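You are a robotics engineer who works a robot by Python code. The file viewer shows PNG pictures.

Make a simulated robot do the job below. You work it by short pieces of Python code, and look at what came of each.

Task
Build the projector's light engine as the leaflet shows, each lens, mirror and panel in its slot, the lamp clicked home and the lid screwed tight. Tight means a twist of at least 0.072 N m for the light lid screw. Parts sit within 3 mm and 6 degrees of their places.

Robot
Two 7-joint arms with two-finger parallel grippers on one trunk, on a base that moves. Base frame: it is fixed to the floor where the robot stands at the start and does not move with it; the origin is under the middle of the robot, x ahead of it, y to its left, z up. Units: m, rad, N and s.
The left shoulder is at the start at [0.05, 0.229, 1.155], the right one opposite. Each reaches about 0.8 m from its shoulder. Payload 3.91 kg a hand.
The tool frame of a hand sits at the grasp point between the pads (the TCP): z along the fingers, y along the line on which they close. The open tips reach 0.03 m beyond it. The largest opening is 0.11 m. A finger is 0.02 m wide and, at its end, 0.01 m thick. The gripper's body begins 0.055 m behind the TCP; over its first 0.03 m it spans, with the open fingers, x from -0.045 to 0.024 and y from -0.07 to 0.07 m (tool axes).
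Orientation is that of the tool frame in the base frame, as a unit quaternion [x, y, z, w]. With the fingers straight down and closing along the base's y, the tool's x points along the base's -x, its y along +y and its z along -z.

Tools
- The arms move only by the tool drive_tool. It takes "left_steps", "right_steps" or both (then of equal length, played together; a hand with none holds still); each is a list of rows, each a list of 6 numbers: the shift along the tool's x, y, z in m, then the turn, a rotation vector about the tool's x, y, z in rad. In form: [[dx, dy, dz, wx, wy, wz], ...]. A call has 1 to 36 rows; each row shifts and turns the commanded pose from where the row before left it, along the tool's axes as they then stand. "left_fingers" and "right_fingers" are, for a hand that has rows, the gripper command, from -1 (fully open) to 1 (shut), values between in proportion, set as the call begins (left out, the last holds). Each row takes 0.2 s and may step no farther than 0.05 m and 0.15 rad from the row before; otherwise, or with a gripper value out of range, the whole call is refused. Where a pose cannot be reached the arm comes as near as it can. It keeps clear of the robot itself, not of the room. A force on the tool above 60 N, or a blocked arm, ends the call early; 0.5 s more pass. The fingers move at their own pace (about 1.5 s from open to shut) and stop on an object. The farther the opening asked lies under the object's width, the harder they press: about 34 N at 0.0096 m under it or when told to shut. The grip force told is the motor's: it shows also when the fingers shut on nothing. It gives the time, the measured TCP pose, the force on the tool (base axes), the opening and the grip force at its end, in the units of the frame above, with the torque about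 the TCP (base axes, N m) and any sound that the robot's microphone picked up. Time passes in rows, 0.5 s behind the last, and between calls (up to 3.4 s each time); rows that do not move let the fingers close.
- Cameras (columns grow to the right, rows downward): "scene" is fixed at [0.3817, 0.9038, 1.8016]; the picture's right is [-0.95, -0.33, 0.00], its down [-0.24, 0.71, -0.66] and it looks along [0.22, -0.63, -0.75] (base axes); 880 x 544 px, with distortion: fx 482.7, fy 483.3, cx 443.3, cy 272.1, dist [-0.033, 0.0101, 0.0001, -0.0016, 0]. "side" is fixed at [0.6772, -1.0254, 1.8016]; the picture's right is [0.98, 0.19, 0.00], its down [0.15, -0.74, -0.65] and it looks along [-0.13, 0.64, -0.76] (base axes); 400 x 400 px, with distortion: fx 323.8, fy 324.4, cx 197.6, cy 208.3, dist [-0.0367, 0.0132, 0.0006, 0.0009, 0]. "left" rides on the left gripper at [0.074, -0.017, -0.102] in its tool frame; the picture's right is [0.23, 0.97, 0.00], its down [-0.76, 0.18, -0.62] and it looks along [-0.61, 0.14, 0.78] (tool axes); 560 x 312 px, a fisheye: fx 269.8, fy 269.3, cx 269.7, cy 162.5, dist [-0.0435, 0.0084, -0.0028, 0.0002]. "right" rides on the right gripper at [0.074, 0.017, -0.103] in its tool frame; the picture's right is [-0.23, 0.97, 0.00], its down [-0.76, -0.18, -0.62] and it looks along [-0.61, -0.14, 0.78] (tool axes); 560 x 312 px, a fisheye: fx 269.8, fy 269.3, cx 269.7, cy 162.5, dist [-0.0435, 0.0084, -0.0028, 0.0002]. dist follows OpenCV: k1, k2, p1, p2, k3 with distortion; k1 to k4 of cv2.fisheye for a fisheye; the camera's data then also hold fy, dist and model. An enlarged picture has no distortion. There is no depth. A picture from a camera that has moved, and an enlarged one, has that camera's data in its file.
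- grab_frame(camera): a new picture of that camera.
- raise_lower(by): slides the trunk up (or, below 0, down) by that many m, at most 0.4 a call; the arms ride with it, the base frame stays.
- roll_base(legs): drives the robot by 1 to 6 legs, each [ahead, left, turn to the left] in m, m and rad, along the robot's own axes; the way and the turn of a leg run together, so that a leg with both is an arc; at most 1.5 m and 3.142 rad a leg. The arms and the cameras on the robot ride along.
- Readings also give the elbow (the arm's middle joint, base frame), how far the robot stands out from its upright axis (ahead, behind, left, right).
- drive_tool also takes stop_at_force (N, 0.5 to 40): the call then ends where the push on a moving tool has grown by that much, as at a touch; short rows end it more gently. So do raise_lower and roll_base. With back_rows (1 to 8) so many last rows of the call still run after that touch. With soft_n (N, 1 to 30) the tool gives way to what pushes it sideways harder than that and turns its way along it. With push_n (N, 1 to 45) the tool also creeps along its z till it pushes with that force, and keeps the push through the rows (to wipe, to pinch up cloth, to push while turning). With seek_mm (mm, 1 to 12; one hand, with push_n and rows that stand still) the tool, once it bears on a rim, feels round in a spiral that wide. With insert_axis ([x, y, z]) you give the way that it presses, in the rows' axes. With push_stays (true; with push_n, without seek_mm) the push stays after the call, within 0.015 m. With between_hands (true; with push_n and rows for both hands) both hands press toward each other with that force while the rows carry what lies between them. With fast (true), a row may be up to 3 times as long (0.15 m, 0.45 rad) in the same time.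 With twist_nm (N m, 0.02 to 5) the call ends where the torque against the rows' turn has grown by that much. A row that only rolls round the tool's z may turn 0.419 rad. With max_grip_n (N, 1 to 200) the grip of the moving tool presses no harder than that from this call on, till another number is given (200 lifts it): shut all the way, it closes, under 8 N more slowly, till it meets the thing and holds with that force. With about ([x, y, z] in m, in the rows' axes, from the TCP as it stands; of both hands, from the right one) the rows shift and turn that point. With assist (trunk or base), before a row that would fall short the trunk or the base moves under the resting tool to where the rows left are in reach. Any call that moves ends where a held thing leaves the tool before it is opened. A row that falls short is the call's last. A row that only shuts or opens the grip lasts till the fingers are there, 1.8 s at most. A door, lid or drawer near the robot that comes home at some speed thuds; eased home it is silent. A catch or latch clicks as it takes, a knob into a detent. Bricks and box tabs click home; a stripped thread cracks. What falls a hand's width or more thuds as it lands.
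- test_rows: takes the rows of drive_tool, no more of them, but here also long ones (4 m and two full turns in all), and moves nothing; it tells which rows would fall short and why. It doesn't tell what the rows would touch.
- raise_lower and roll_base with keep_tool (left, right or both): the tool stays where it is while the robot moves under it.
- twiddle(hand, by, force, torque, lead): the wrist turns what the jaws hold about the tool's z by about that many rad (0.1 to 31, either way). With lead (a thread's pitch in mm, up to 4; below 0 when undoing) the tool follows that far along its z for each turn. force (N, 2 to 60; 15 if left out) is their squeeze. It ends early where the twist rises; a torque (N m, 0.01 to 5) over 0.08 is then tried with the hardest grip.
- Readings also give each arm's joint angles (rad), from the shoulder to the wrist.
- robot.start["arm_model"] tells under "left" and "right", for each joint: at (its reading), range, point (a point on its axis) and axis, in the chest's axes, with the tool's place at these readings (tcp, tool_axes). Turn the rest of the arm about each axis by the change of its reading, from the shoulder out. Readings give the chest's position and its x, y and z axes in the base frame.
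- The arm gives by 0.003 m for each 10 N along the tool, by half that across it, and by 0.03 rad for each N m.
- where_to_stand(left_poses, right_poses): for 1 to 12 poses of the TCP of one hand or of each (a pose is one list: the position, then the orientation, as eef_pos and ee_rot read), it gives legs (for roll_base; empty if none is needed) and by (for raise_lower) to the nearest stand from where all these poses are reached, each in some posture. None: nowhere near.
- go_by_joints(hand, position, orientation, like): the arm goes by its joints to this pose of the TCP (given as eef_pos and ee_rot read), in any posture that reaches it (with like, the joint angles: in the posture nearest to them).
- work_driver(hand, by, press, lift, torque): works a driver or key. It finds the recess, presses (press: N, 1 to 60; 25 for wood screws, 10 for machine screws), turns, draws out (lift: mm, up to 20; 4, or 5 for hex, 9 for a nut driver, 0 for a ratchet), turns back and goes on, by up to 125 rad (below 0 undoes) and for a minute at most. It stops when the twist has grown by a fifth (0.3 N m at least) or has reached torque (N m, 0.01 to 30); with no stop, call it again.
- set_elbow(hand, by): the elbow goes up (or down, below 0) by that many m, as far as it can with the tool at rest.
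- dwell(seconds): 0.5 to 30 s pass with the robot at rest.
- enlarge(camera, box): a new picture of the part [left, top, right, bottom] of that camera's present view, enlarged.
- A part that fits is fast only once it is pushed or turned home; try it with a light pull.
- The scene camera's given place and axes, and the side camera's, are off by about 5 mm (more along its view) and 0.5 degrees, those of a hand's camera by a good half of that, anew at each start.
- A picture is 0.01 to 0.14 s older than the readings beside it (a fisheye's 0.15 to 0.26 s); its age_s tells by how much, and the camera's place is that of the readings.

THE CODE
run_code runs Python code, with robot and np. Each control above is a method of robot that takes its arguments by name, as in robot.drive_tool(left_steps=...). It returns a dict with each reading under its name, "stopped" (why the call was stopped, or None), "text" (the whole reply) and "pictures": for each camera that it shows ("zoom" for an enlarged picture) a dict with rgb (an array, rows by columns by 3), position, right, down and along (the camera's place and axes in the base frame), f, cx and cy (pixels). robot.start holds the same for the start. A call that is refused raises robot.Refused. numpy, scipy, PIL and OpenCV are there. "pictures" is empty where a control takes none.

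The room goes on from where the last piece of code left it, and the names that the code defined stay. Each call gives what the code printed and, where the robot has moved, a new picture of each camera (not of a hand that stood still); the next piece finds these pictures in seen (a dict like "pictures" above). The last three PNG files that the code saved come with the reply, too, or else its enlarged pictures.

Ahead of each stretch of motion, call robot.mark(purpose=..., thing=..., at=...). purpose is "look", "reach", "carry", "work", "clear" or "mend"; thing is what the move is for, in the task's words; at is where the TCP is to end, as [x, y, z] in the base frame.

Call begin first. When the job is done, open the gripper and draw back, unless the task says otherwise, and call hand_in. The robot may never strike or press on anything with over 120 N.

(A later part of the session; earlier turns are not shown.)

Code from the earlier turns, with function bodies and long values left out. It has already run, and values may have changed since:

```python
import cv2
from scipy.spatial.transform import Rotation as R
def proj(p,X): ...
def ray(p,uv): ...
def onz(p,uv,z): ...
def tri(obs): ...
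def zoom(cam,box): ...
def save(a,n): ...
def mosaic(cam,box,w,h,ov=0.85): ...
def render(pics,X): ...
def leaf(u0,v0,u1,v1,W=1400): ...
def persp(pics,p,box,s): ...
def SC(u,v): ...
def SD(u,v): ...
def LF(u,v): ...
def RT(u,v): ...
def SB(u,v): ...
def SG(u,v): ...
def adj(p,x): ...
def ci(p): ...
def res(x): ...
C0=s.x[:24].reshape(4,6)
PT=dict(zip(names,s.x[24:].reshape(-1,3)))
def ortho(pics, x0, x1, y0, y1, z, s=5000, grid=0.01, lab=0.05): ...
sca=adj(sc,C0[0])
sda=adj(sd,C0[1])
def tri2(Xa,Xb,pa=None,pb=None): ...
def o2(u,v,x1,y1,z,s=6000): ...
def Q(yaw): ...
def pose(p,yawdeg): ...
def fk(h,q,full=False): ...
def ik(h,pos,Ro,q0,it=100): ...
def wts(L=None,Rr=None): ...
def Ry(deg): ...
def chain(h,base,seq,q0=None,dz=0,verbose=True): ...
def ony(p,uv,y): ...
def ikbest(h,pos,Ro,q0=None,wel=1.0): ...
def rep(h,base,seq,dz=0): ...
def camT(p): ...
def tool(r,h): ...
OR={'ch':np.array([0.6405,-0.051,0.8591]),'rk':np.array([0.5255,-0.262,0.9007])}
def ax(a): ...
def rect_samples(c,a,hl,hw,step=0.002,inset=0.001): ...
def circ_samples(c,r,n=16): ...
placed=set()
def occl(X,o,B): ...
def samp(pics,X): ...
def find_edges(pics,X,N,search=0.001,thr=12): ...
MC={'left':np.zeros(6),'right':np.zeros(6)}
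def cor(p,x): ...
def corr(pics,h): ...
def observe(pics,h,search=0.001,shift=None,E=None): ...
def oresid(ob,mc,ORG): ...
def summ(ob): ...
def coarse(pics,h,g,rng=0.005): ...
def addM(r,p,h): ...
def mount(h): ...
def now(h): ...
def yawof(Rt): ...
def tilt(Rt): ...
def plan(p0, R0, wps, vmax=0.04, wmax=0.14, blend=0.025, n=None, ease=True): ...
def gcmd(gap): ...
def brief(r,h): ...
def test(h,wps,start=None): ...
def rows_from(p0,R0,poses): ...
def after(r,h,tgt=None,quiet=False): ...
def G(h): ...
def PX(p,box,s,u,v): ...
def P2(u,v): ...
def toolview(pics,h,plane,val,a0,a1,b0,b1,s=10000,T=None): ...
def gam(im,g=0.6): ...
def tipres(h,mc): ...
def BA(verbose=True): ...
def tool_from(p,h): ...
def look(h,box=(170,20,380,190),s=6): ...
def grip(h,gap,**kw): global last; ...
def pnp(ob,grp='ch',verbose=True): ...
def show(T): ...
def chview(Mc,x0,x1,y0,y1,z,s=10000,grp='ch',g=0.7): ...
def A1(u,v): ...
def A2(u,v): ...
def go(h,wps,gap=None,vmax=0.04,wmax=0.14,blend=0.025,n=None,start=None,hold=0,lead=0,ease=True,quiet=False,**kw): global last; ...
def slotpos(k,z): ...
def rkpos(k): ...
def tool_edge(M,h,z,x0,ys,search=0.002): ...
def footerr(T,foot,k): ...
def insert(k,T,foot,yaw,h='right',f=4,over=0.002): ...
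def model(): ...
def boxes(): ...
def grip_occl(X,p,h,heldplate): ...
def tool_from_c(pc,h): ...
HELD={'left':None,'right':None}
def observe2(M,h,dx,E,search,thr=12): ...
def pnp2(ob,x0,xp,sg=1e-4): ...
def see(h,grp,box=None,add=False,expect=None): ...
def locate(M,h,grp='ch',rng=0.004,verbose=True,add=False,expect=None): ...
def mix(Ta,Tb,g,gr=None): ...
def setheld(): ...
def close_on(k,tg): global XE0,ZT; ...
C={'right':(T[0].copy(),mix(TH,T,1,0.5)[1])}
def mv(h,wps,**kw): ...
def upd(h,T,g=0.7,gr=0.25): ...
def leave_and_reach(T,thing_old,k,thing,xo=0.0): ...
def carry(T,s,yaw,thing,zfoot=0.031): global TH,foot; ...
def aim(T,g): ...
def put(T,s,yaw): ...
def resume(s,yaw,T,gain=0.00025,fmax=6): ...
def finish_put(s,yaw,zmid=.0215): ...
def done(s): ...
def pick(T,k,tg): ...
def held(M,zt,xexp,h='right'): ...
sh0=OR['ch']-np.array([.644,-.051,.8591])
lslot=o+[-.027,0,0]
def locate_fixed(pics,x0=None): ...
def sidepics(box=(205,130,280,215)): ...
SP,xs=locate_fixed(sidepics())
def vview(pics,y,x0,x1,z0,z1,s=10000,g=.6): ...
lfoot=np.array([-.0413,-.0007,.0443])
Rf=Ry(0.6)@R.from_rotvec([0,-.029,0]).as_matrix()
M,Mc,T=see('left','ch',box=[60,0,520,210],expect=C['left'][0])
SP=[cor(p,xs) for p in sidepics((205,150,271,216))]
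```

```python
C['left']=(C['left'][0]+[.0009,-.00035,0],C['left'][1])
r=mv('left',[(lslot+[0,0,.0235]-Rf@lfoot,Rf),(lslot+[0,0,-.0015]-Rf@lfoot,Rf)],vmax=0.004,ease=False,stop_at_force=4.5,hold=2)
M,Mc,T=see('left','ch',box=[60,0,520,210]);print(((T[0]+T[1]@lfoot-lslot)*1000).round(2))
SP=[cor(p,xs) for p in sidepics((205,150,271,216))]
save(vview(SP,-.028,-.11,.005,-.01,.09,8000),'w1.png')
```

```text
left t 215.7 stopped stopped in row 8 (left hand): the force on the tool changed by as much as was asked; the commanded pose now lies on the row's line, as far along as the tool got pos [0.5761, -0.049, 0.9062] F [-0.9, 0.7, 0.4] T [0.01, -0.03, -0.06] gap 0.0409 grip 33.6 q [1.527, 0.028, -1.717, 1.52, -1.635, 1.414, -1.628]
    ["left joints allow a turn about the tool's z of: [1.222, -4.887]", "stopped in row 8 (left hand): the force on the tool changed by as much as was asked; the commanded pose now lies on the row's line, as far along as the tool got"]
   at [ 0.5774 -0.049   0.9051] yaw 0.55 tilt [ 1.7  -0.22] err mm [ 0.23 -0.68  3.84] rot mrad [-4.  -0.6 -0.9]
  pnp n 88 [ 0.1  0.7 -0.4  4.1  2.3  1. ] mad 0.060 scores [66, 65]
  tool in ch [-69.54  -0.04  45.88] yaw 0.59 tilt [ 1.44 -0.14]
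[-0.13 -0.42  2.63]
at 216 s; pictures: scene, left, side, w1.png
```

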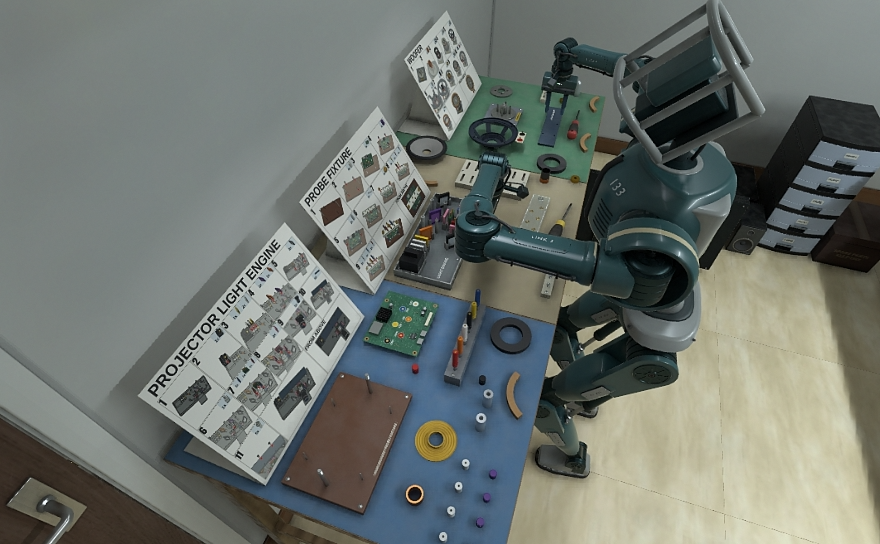

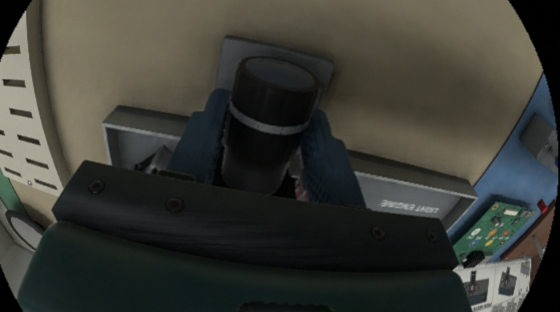

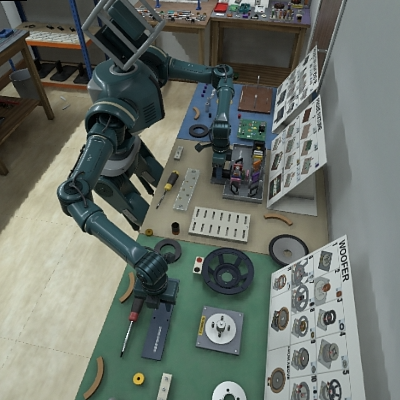

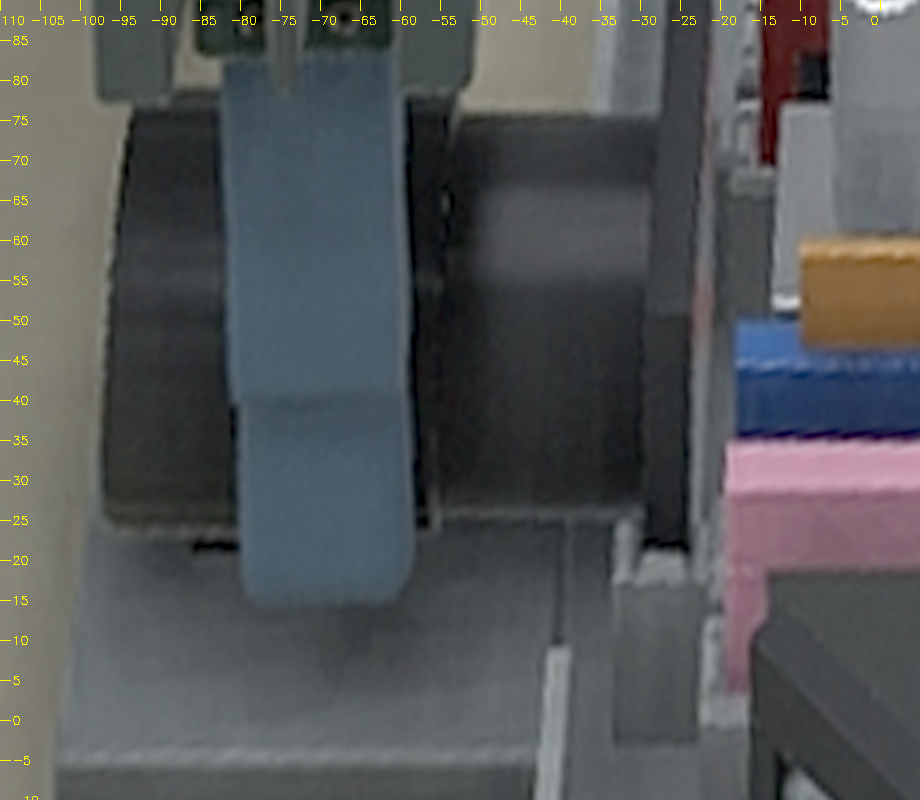

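```python
robot.mark(purpose='work',thing='projection lens',at=[float(v) for v in lslot-Rf@lfoot])
r=robot.drive_tool(left_steps=[[0.]*6]*5,push_n=7);last=r;after(r,'left')
M,Mc,T=see('left','ch',box=[60,0,520,210]);print(((T[0]+T[1]@lfoot-lslot)*1000).round(2))
SP=[cor(p,xs) for p in sidepics((205,150,271,216))]
save(vview(SP,-.028,-.11,.005,-.01,.09,8000),'w1.png')
```

```text
left t 216.9 stopped None pos [0.576, -0.0491, 0.9059] F [-3.7, -0.1, 5.6] T [0.15, -0.18, -0.05] gap 0.0409 grip 34.3 q [1.529, 0.026, -1.721, 1.518, -1.641, 1.414, -1.627]
    ["left joints allow a turn about the tool's z of: [1.222, -4.887]"]
   at [ 0.578  -0.0486  0.9052] yaw 0.58 tilt [ 1.94 -0.07]
  pnp n 85 [1.1 0.2 1.2 4.6 2.9 0.7] mad 0.052 scores [68, 66, 52, 23]
  tool in ch [-68.63   1.55  44.34] yaw 0.65 tilt [1.65 0.02]
[0.93 1.34 1.24]
at 217 s; pictures: scene, side, w1.png
```

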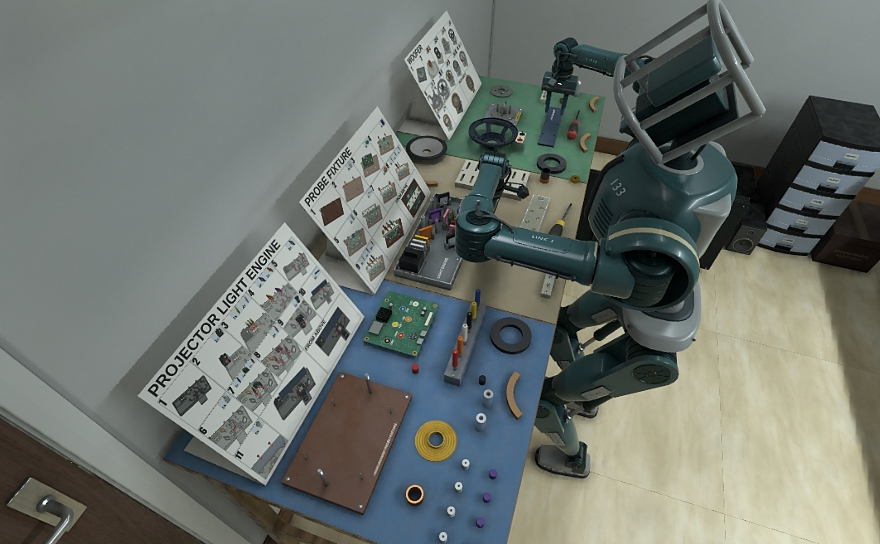

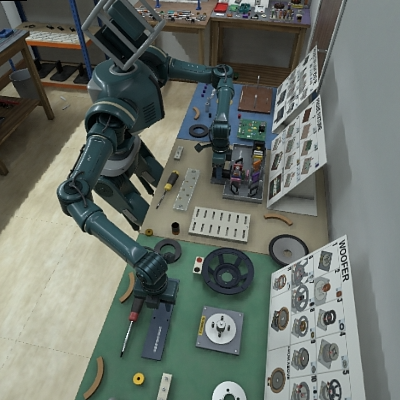

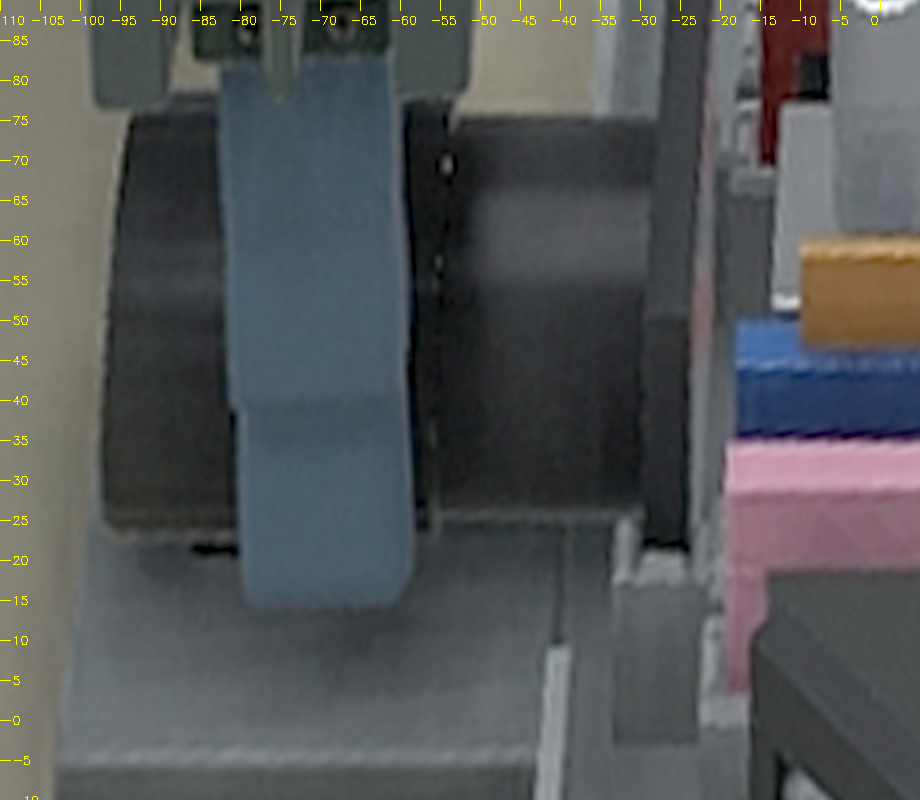

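```python
robot.mark(purpose='clear',thing='projection lens',at=[0.47,0.30,1.06])
r=robot.drive_tool(left_steps=[[0,0,-.003,0,0,0],[0.]*6,[0.]*6],left_fingers=gcmd(0.056));last=r;after(r,'left')
HELD['left']=None;placed.add('lens')
SP=[cor(p,xs) for p in sidepics((205,150,271,216))]
save(np.hstack([vview(SP,-.028,-.11,.005,-.01,.11,7000),vview(SP,.028,-.05,.005,-.01,.11,7000)]),'w1.png')
```

```text
left t 217.7 stopped None pos [0.5764, -0.0495, 0.9057] F [0.3, 0.2, -0.2] T [-0.01, -0.05, 0.01] gap 0.056 grip 0.0 q [1.527, 0.026, -1.719, 1.517, -1.635, 1.415, -1.632]
    ["left joints allow a turn about the tool's z of: [1.222, -4.887]"]
   at [ 0.5777 -0.048   0.9049] yaw 0.41 tilt [ 1.68 -0.23]
at 218 s; pictures: scene, left, side, w1.png
```

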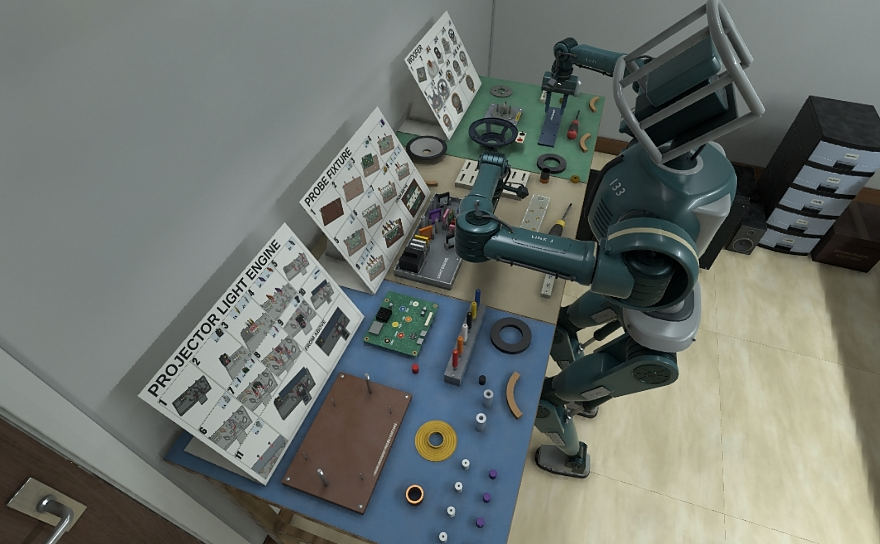

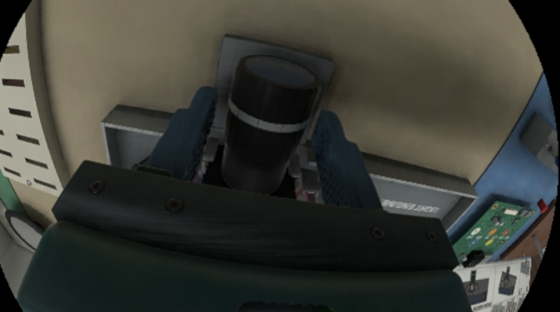

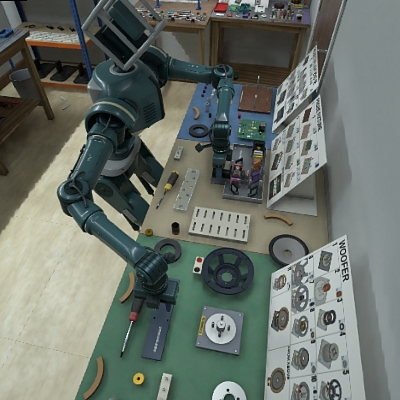

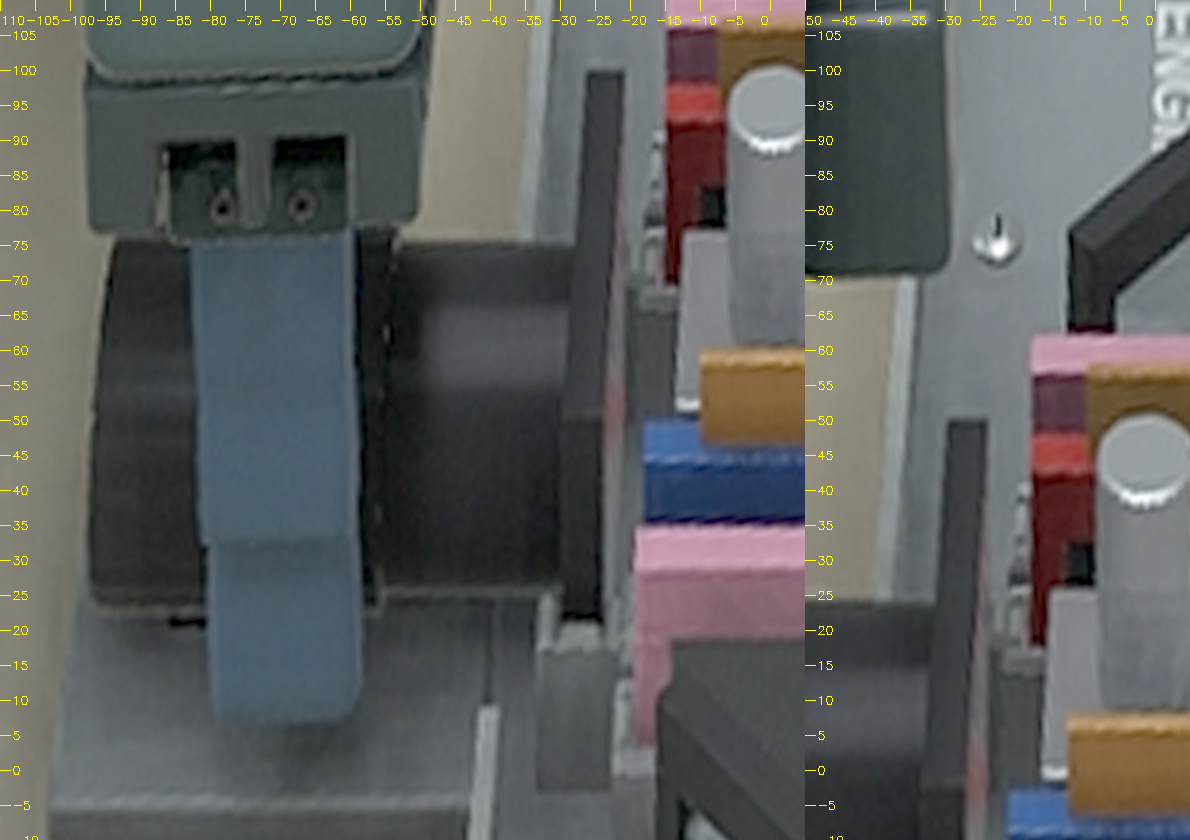

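```python
M,Mc,T=see('left','ch',box=[60,0,520,210])
save(chview(Mc,-.05,-.015,-.04,.04,0.0,16000,g=.5),'w1.png')
Z=zoom('left',[195,120,255,180]);Z2=zoom('left',[275,130,335,190])
save(np.hstack([gam(Z['rgb'],.5),gam(Z2['rgb'],.5)]),'w2.png')
```

```text
pnp n 78 [-0.   1.  -0.6  4.   2.2  0.1] mad 0.060 scores [58, 58]
  tool in ch [-69.11   0.83  45.95] yaw 0.49 tilt [ 1.43 -0.18]
at 218 s; pictures: w1.png, w2.png
```

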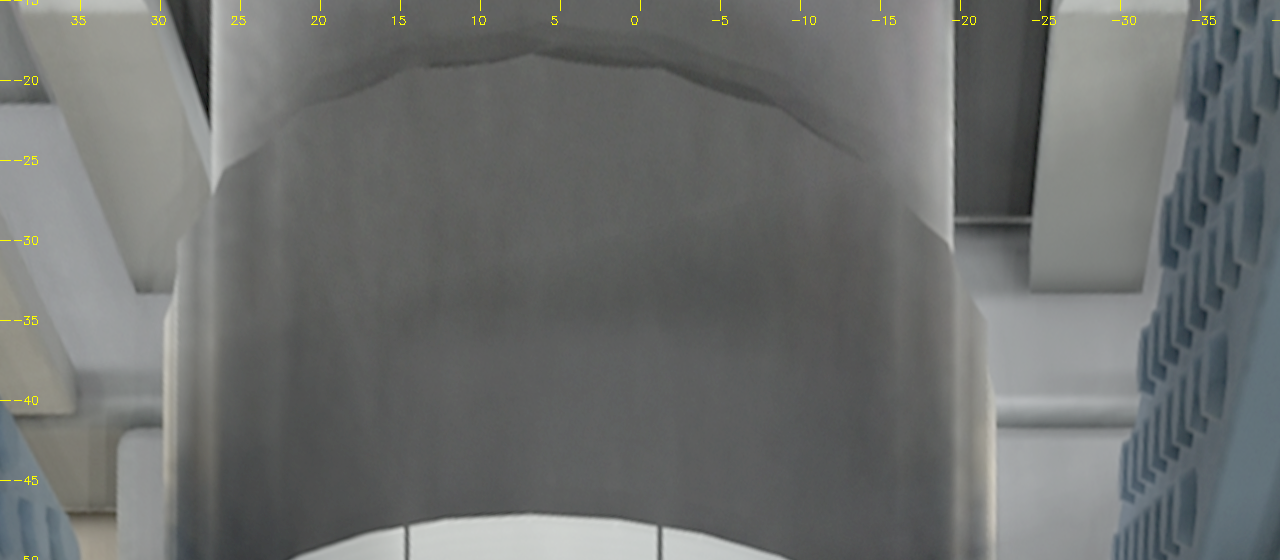

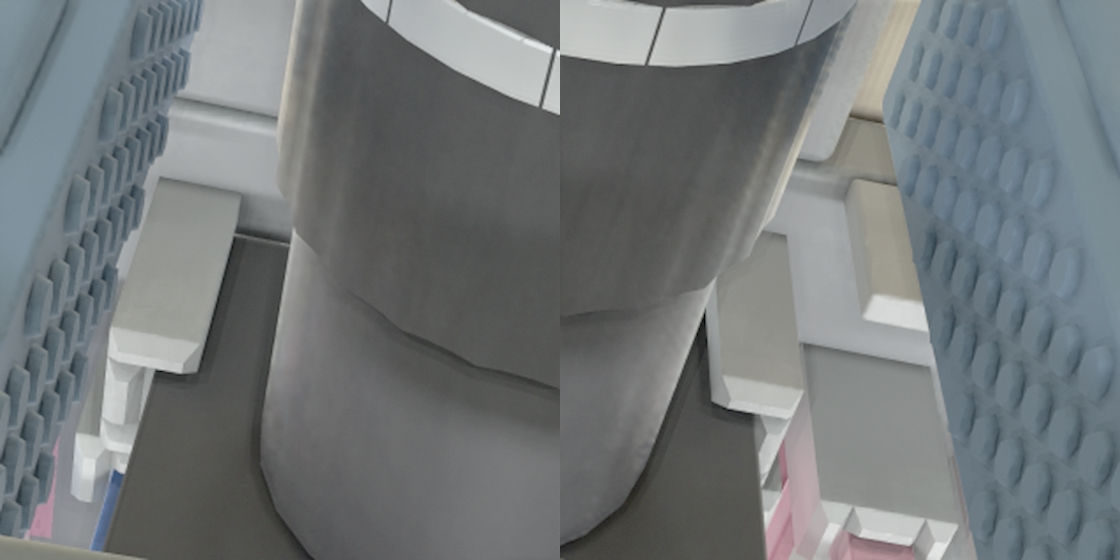

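```python
C['left']=T
mv('left',[(T[0]+[-.002,0,.09],T[1]),(np.array([.47,.32,1.06]),Ry(0))],vmax=0.042,blend=0.025)
MR=mosaic('right',[150,0,380,200],90,90)
print(now('right')[0])
save(gam(toolview(MR,'right','z',.94-.856,-.045,.045,-.14,.06,5000),.7),'w1.png')
```

```text
left t 220.7 stopped None pos [0.4663, 0.3186, 1.0623] F [-0.4, -0.4, 0.6] T [0.02, 0.02, -0.02] gap 0.056 grip 0.0 q [1.763, 1.37, -1.384, 2.36, -1.279, 1.799, -2.115]
    ["left joints allow a turn about the tool's z of: [0.873, -5.061]"]
   at [0.4655 0.3189 1.0614] yaw -0.11 tilt [0.47 0.  ] err mm [-4.47 -1.09  1.44] rot mrad [ 0.  -8.2 -1.9]
[ 0.49565833 -0.6641456   0.94085161]
at 221 s; pictures: scene, left, side, w1.png
```

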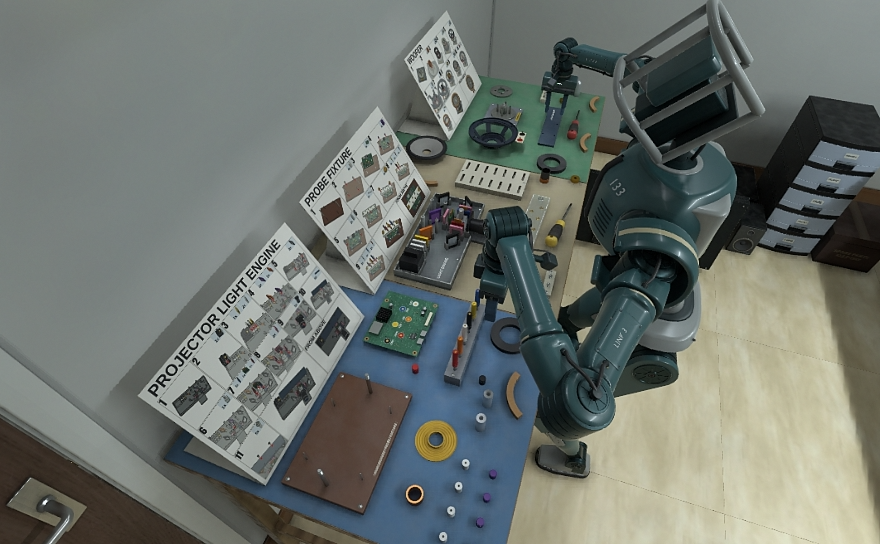

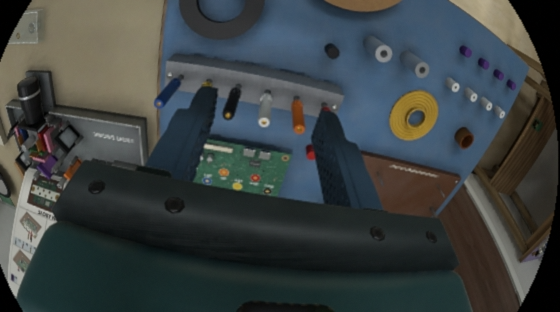

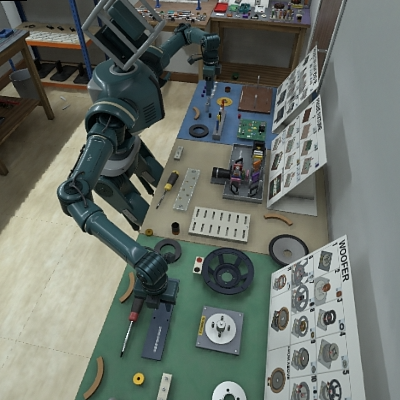

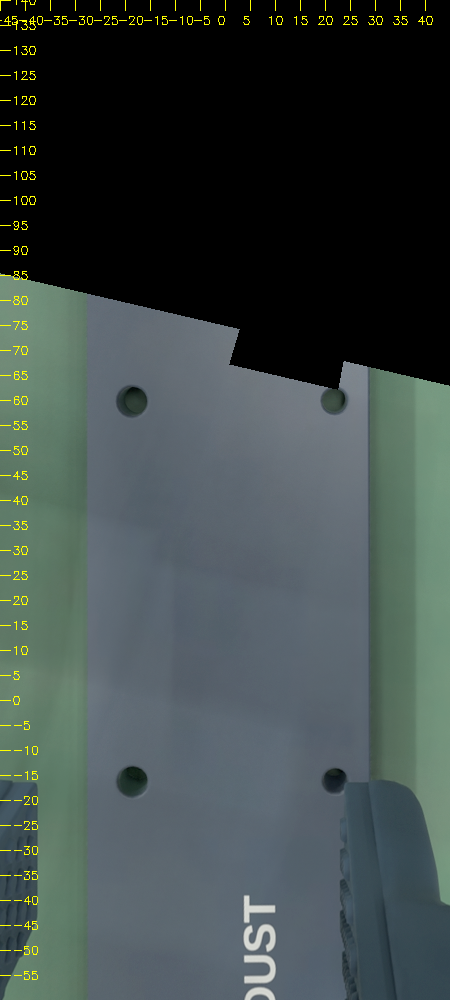

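```python
def holeview(M,h,z,cs,r=.007,s=25000,g=.6):
    return np.hstack([gam(toolview(M,h,'z',z,y-r,y+r,-x-r,-x+r,s),g) for x,y in cs])
MR=mosaic('right',[150,0,380,200],90,90)
save(holeview(MR,'right',.0815,[(.06,-.0181),(-.015,-.0181),(-.015,.0218),(.06,.0218)]),'w1.png')
```

```text
Traceback (most recent call last):
  File "code86", line 4, in <module>
    save(holeview(MR,'right',.0815,[(.06,-.0181),(-.015,-.0181),(-.015,.0218),(.06,.0218)]),'w1.png')
         ~~~~~~~~^^^^^^^^^^^^^^^^^^^^^^^^^^^^^^^^^^^^^^^^^^^^^^^^^^^^^^^^^^^^^^^^^^^^^^^^^^
  File "code86", line 2, in holeview
    return np.hstack([gam(toolview(M,h,'z',z,y-r,y+r,-x-r,-x+r,s),g) for x,y in cs])
           ~~~~~~~~~^^^^^^^^^^^^^^^^^^^^^^^^^^^^^^^^^^^^^^^^^^^^^^^^^^^^^^^^^^^^^^^^
ValueError: all the input array dimensions except for the concatenation axis must match exactly, but along dimension 0, the array at index 0 has size 351 and the array at index 1 has size 350
at 221 s; pictures: 2162_zoom.png, 2163_zoom.png, 2164_zoom.png
```

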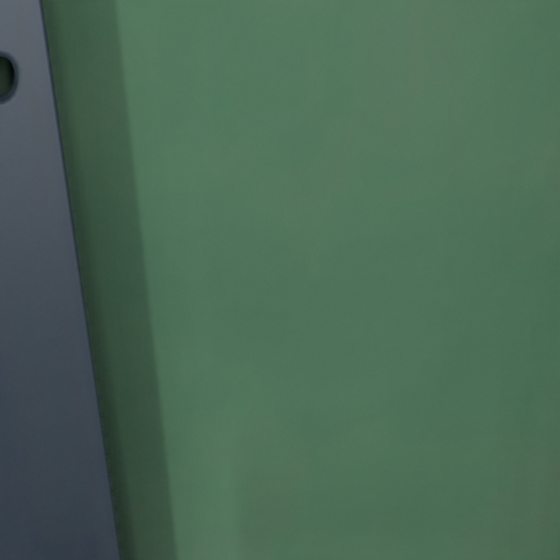

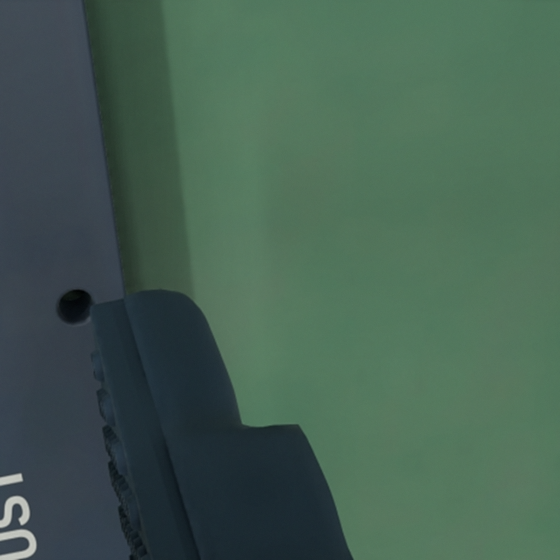

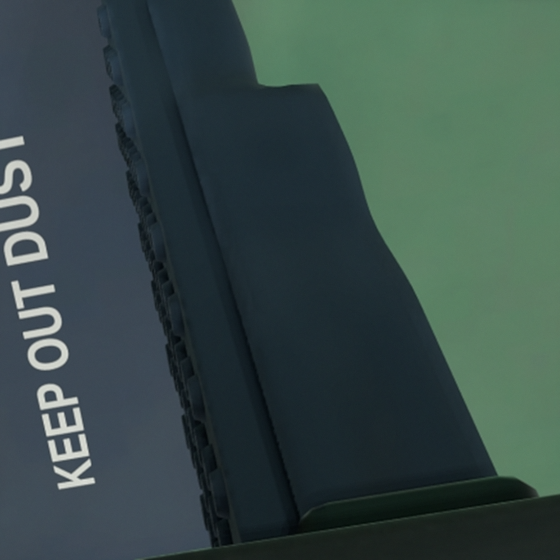

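```python
def holeview(M,h,z,cs,r=.007,s=25000,g=.5):
    n=int(2*r*s)-1
    return np.hstack([gam(toolview(M,h,'z',z,y-r,y+r,-x-r,-x+r,s),g)[:n,:n] for x,y in cs])
save(holeview(MR,'right',.0815,[(.06,-.0181),(-.015,-.0181),(-.015,.0218),(.06,.0218)]),'w1.png')
```

```text
at 221 s; pictures: w1.png
```

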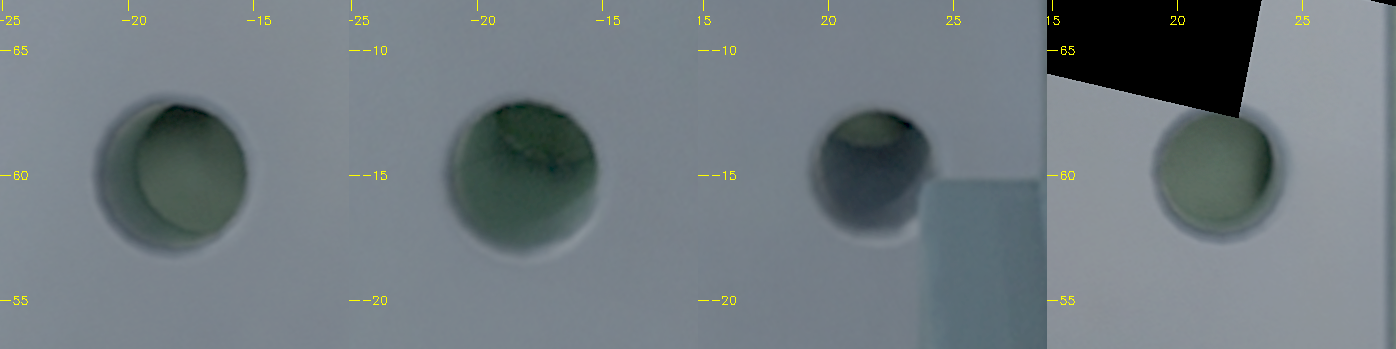

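```python
p,Rc=C['right']
tgl=p+Rc@np.array([-.0027,.00085,.0573])
robot.mark(purpose='reach',thing='lid',at=[float(v) for v in tgl])
mv('right',[(tgl,Rc)],gap=0.07,vmax=0.014,blend=0.006,hold=2)
MR=mosaic('right',[150,0,380,200],90,90)
save(gam(toolview(MR,'right','z',.0242,-.05,.05,-.07,.03,7000),.7),'w1.png')
```

```text
right t 222.2 stopped None pos [0.4958, -0.6669, 0.8816] F [0.3, -0.6, 0.3] T [-0.04, -0.02, -0.03] gap 0.0699 grip 0.1 q [1.201, 1.518, -1.494, 1.031, -1.431, 1.311, -2.098]
    ["right joints allow a turn about the tool's z of: [5.061, -0.873]"]
   at [ 0.4963 -0.6672  0.884 ] yaw -88.88 tilt [0.09 0.05] err mm [-0.88 -0.98  1.25] rot mrad [ 0.9 -1.6 -3.9]
at 222 s; pictures: scene, right, side, w1.png
```

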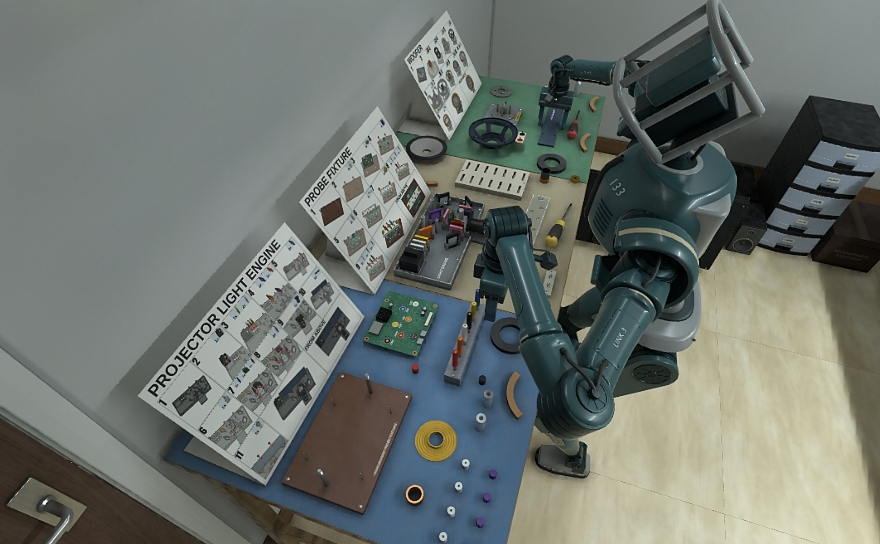

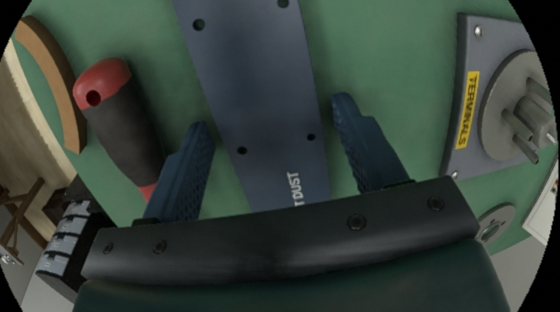

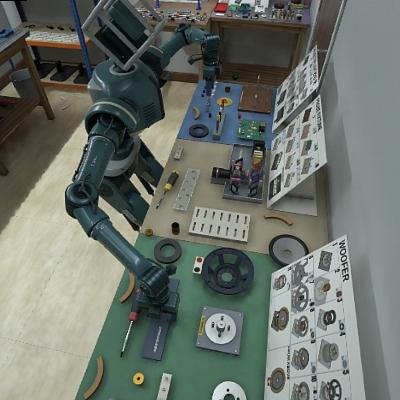

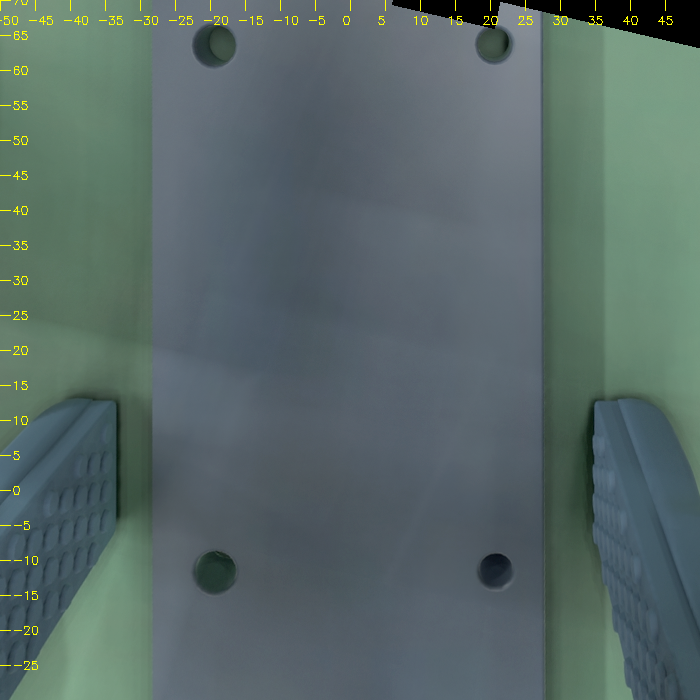

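```python
r=grip('right',0.0);assert 0.052<r['right_finger_gap']<0.057
o=OR['ch'];lp=o+[.0788,.0258,.0928+.003]
p,Rc=C['right']
wps=[(p+[0,0,.10],Rc),(np.array([.55,-.44,1.01]),Ry(180)),(np.array([.62,-.21,1.01]),Ry(90)),(lp*[1,1,0]+[0,0,.995],Ry(90)),(lp,Ry(90))]
test('right',wps,start=C['right'])
robot.mark(purpose='carry',thing='lid',at=[float(v) for v in lp-[0,0,.016]])
print(len(plan(p,Rc,wps,0.042,0.145,0.02)))
mv('right',wps,vmax=0.042,wmax=0.145,blend=0.02,hold=2)
HELD['right']=[(np.array([0,0,.028]),0,np.array([.128,.029,.005]))]
M,Mc,T=see('right','ch',box=[0,0,520,200],expect=lp)
save(persp(M,G('right'),[130,0,420,190],4),'w1.png')
save(holeview(M,'right',.0238,[(.0635,-.0193),(-.0117,-.0193),(-.0117,.0207),(.0635,.0207)]),'w2.png')
```

```text
right t 223.3 stopped None pos [0.4959, -0.6674, 0.8817] F [-0.5, -0.8, -0.3] T [0.04, -0.03, 0.0] gap 0.0556 grip 33.4 q [1.199, 1.518, -1.492, 1.028, -1.431, 1.311, -2.101]
    ["right joints allow a turn about the tool's z of: [5.061, -0.873]"]
   at [ 0.4964 -0.6677  0.8841] yaw -88.86 tilt [0.11 0.04]
every row is in reach
32
right t 230.2 stopped None pos [0.7272, -0.0242, 0.9554] F [-0.3, 0.8, -2.0] T [0.01, 0.02, 0.0] gap 0.0556 grip 33.7 q [1.461, 0.215, -1.421, 1.126, -1.721, 1.632, 2.468]
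    ["right joints allow a turn about the tool's z of: [0.524, -5.411]"]
   at [ 0.727  -0.0235  0.956 ] yaw 90.06 tilt [0.14 0.42] err mm [ 1.4  -0.71  0.53] rot mrad [ 7.3 -2.4  1. ]
  pnp n 86 [1.1 0.1 1.9 5.2 0.4 0.1] mad 0.028 scores [77, 77]
  tool in ch [79.32 26.11 94.5 ] yaw 90.06 tilt [0.05 0.13]
at 230 s; pictures: scene, right, side, w1.png, w2.png
```

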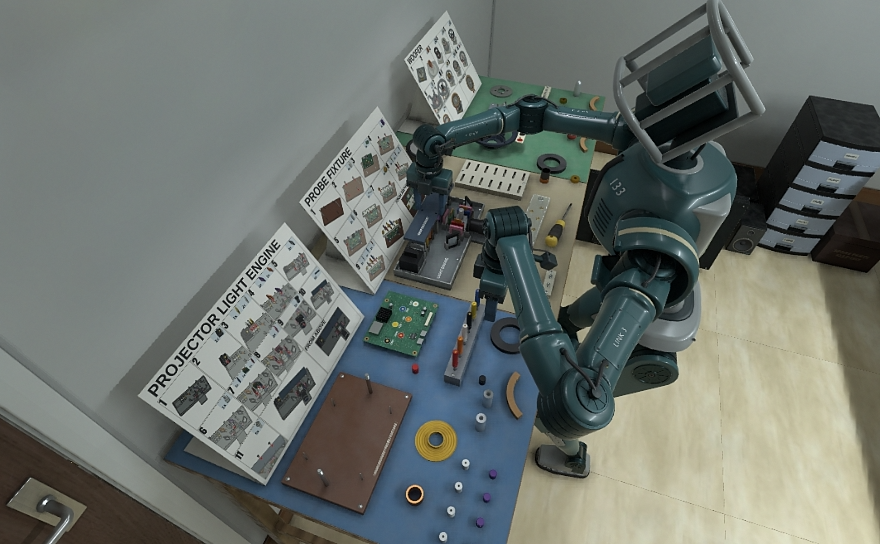

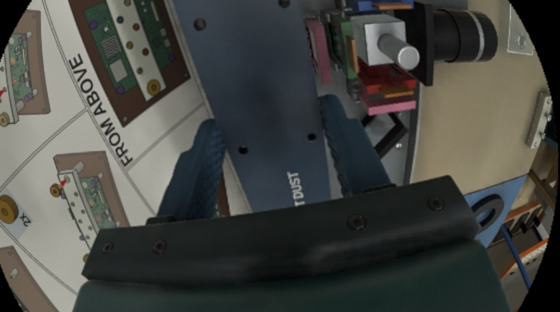

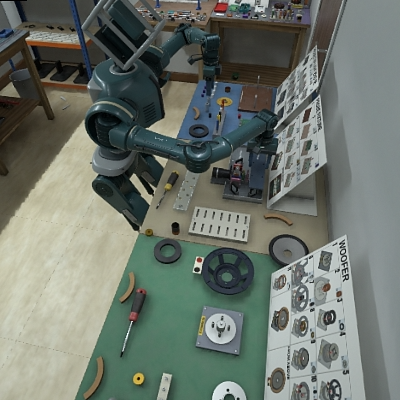

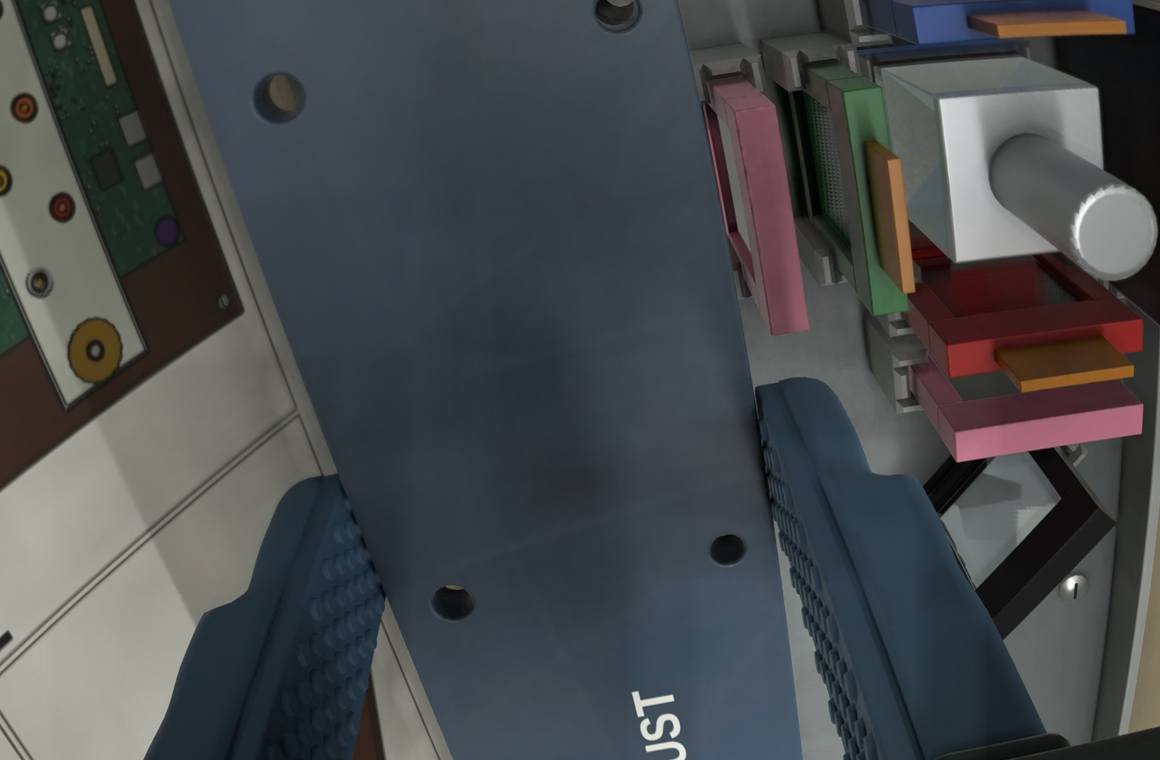

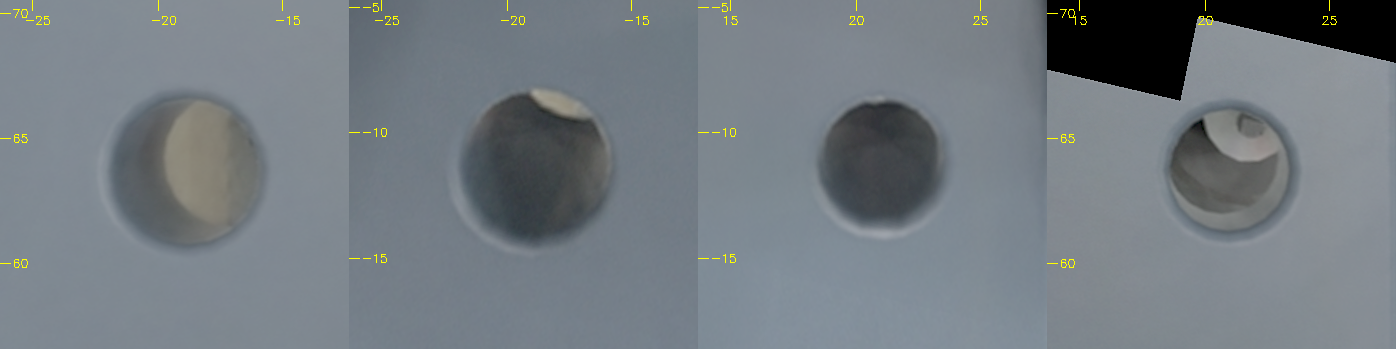

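```python
upd('right',T,0.0,0.2)
p,Rc=C['right'];p1=p+Rc@np.array([.0005,.0009,0])
zs=p[2]-(0.0945-0.0798)
r=mv('right',[(p1-[0,0,.005],Ry(90)),(np.array([p1[0],p1[1],zs-.0025]),Ry(90))],vmax=0.004,ease=False,stop_at_force=6,hold=2)
M,Mc,T=see('right','ch',box=[0,0,520,200])
save(holeview(M,'right',.0238,[(.0635,-.0193),(-.0117,-.0193),(-.0117,.0207),(.0635,.0207)]),'w2.png')
```

```text
right t 231.8 stopped None pos [0.7259, -0.024, 0.9396] F [-3.8, -1.3, 2.7] T [-0.03, 0.08, -0.06] gap 0.0556 grip 34.0 q [1.438, 0.209, -1.435, 1.117, -1.733, 1.613, 2.466]
    ["right joints allow a turn about the tool's z of: [0.524, -5.411]"]
   at [ 0.7252 -0.025   0.9418] yaw 89.88 tilt [-0.15 -0.06] err mm [ 0.51 -1.71  3.53] rot mrad [-1.   2.7 -2.1]
  pnp n 78 [-0.   0.   3.9  3.4 -0.1 -1.4] mad 0.028 scores [69, 69, 37]
  tool in ch [78.95 25.61 78.86] yaw 89.94 tilt [-0.14 -0.26]
at 232 s; pictures: scene, right, side, w2.png
```

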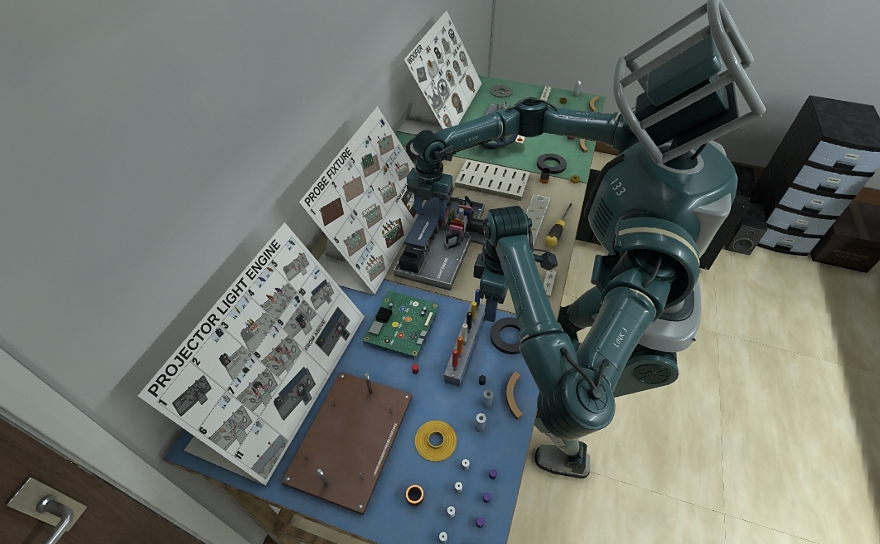

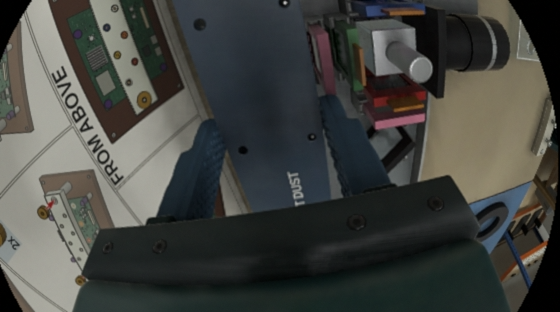

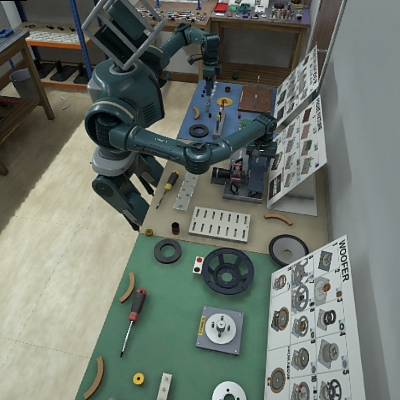

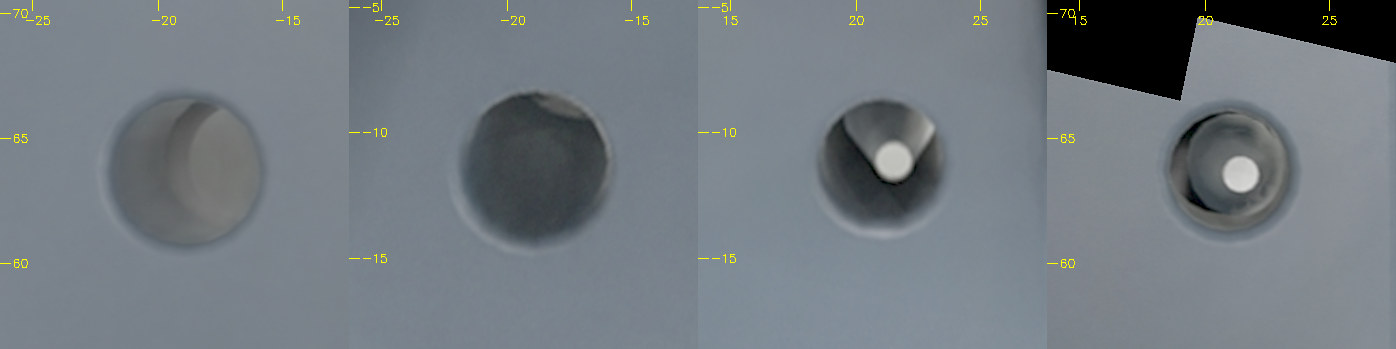

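```python
placed.add('lid');HELD['right']=None;Tl=T
SCR=[]
for a,b_ in (((1157,947),(250,204)),((1143,1007),(265,166))):
    X,res_=tri([(sca,SC(*a)[1]),(sda,SD(*b_)[1])]);print(X+sh0,res_);SCR.append(X+sh0)
print(PT['h1']+sh0,PT['h2']+sh0)
z=zoom('scene',[535,265,565,300]);z2=zoom('side',[168,142,190,164])
save(np.hstack([cv2.resize(z['rgb'],None,fx=600/542,fy=600/542)[:600,200:700],cv2.resize(z2['rgb'],(600,600))]),'w1.png')
for yw in (180,225,270):
    for S in SCR:
        print(yw,end=' ');test('right',[(T[0]+[0,0,.05],T[1]),(S+[0,0,.12],Ry(yw)),(S+[0,0,.025],Ry(yw)),(S+[0,0,.12],Ry(yw)),(o+[.098,.0375,.12],Ry(yw))],start=T)
```

```text
[0.37430592 0.05506725 0.87495551] [0.0001 0.0001]
[0.37431005 0.0850128  0.87486323] [0.0005 0.0005]
[0.37419462 0.03500556 0.86665429] [0.37396573 0.10547062 0.86707151]
180 every row is in reach
180 every row is in reach
225 every row is in reach
225 every row is in reach
270 right hand would fall short: row 2, 3, 4, 5 (row 2: joint 3, 7 at its end (1 is at the shoulder); short by 0.282 m and 2.461 rad; another posture of the arm reaches the last pose; with assist the robot looks for a place from which the rows are in reach)
270 right hand would fall short: row 2, 3, 4, 5 (row 2: joint 3, 7 at its end (1 is at the shoulder); short by 0.287 m and 2.461 rad; another posture of the arm reaches the last pose; with assist the robot looks for a place from which the rows are in reach)
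at 232 s; pictures: scene, side, w1.png
```

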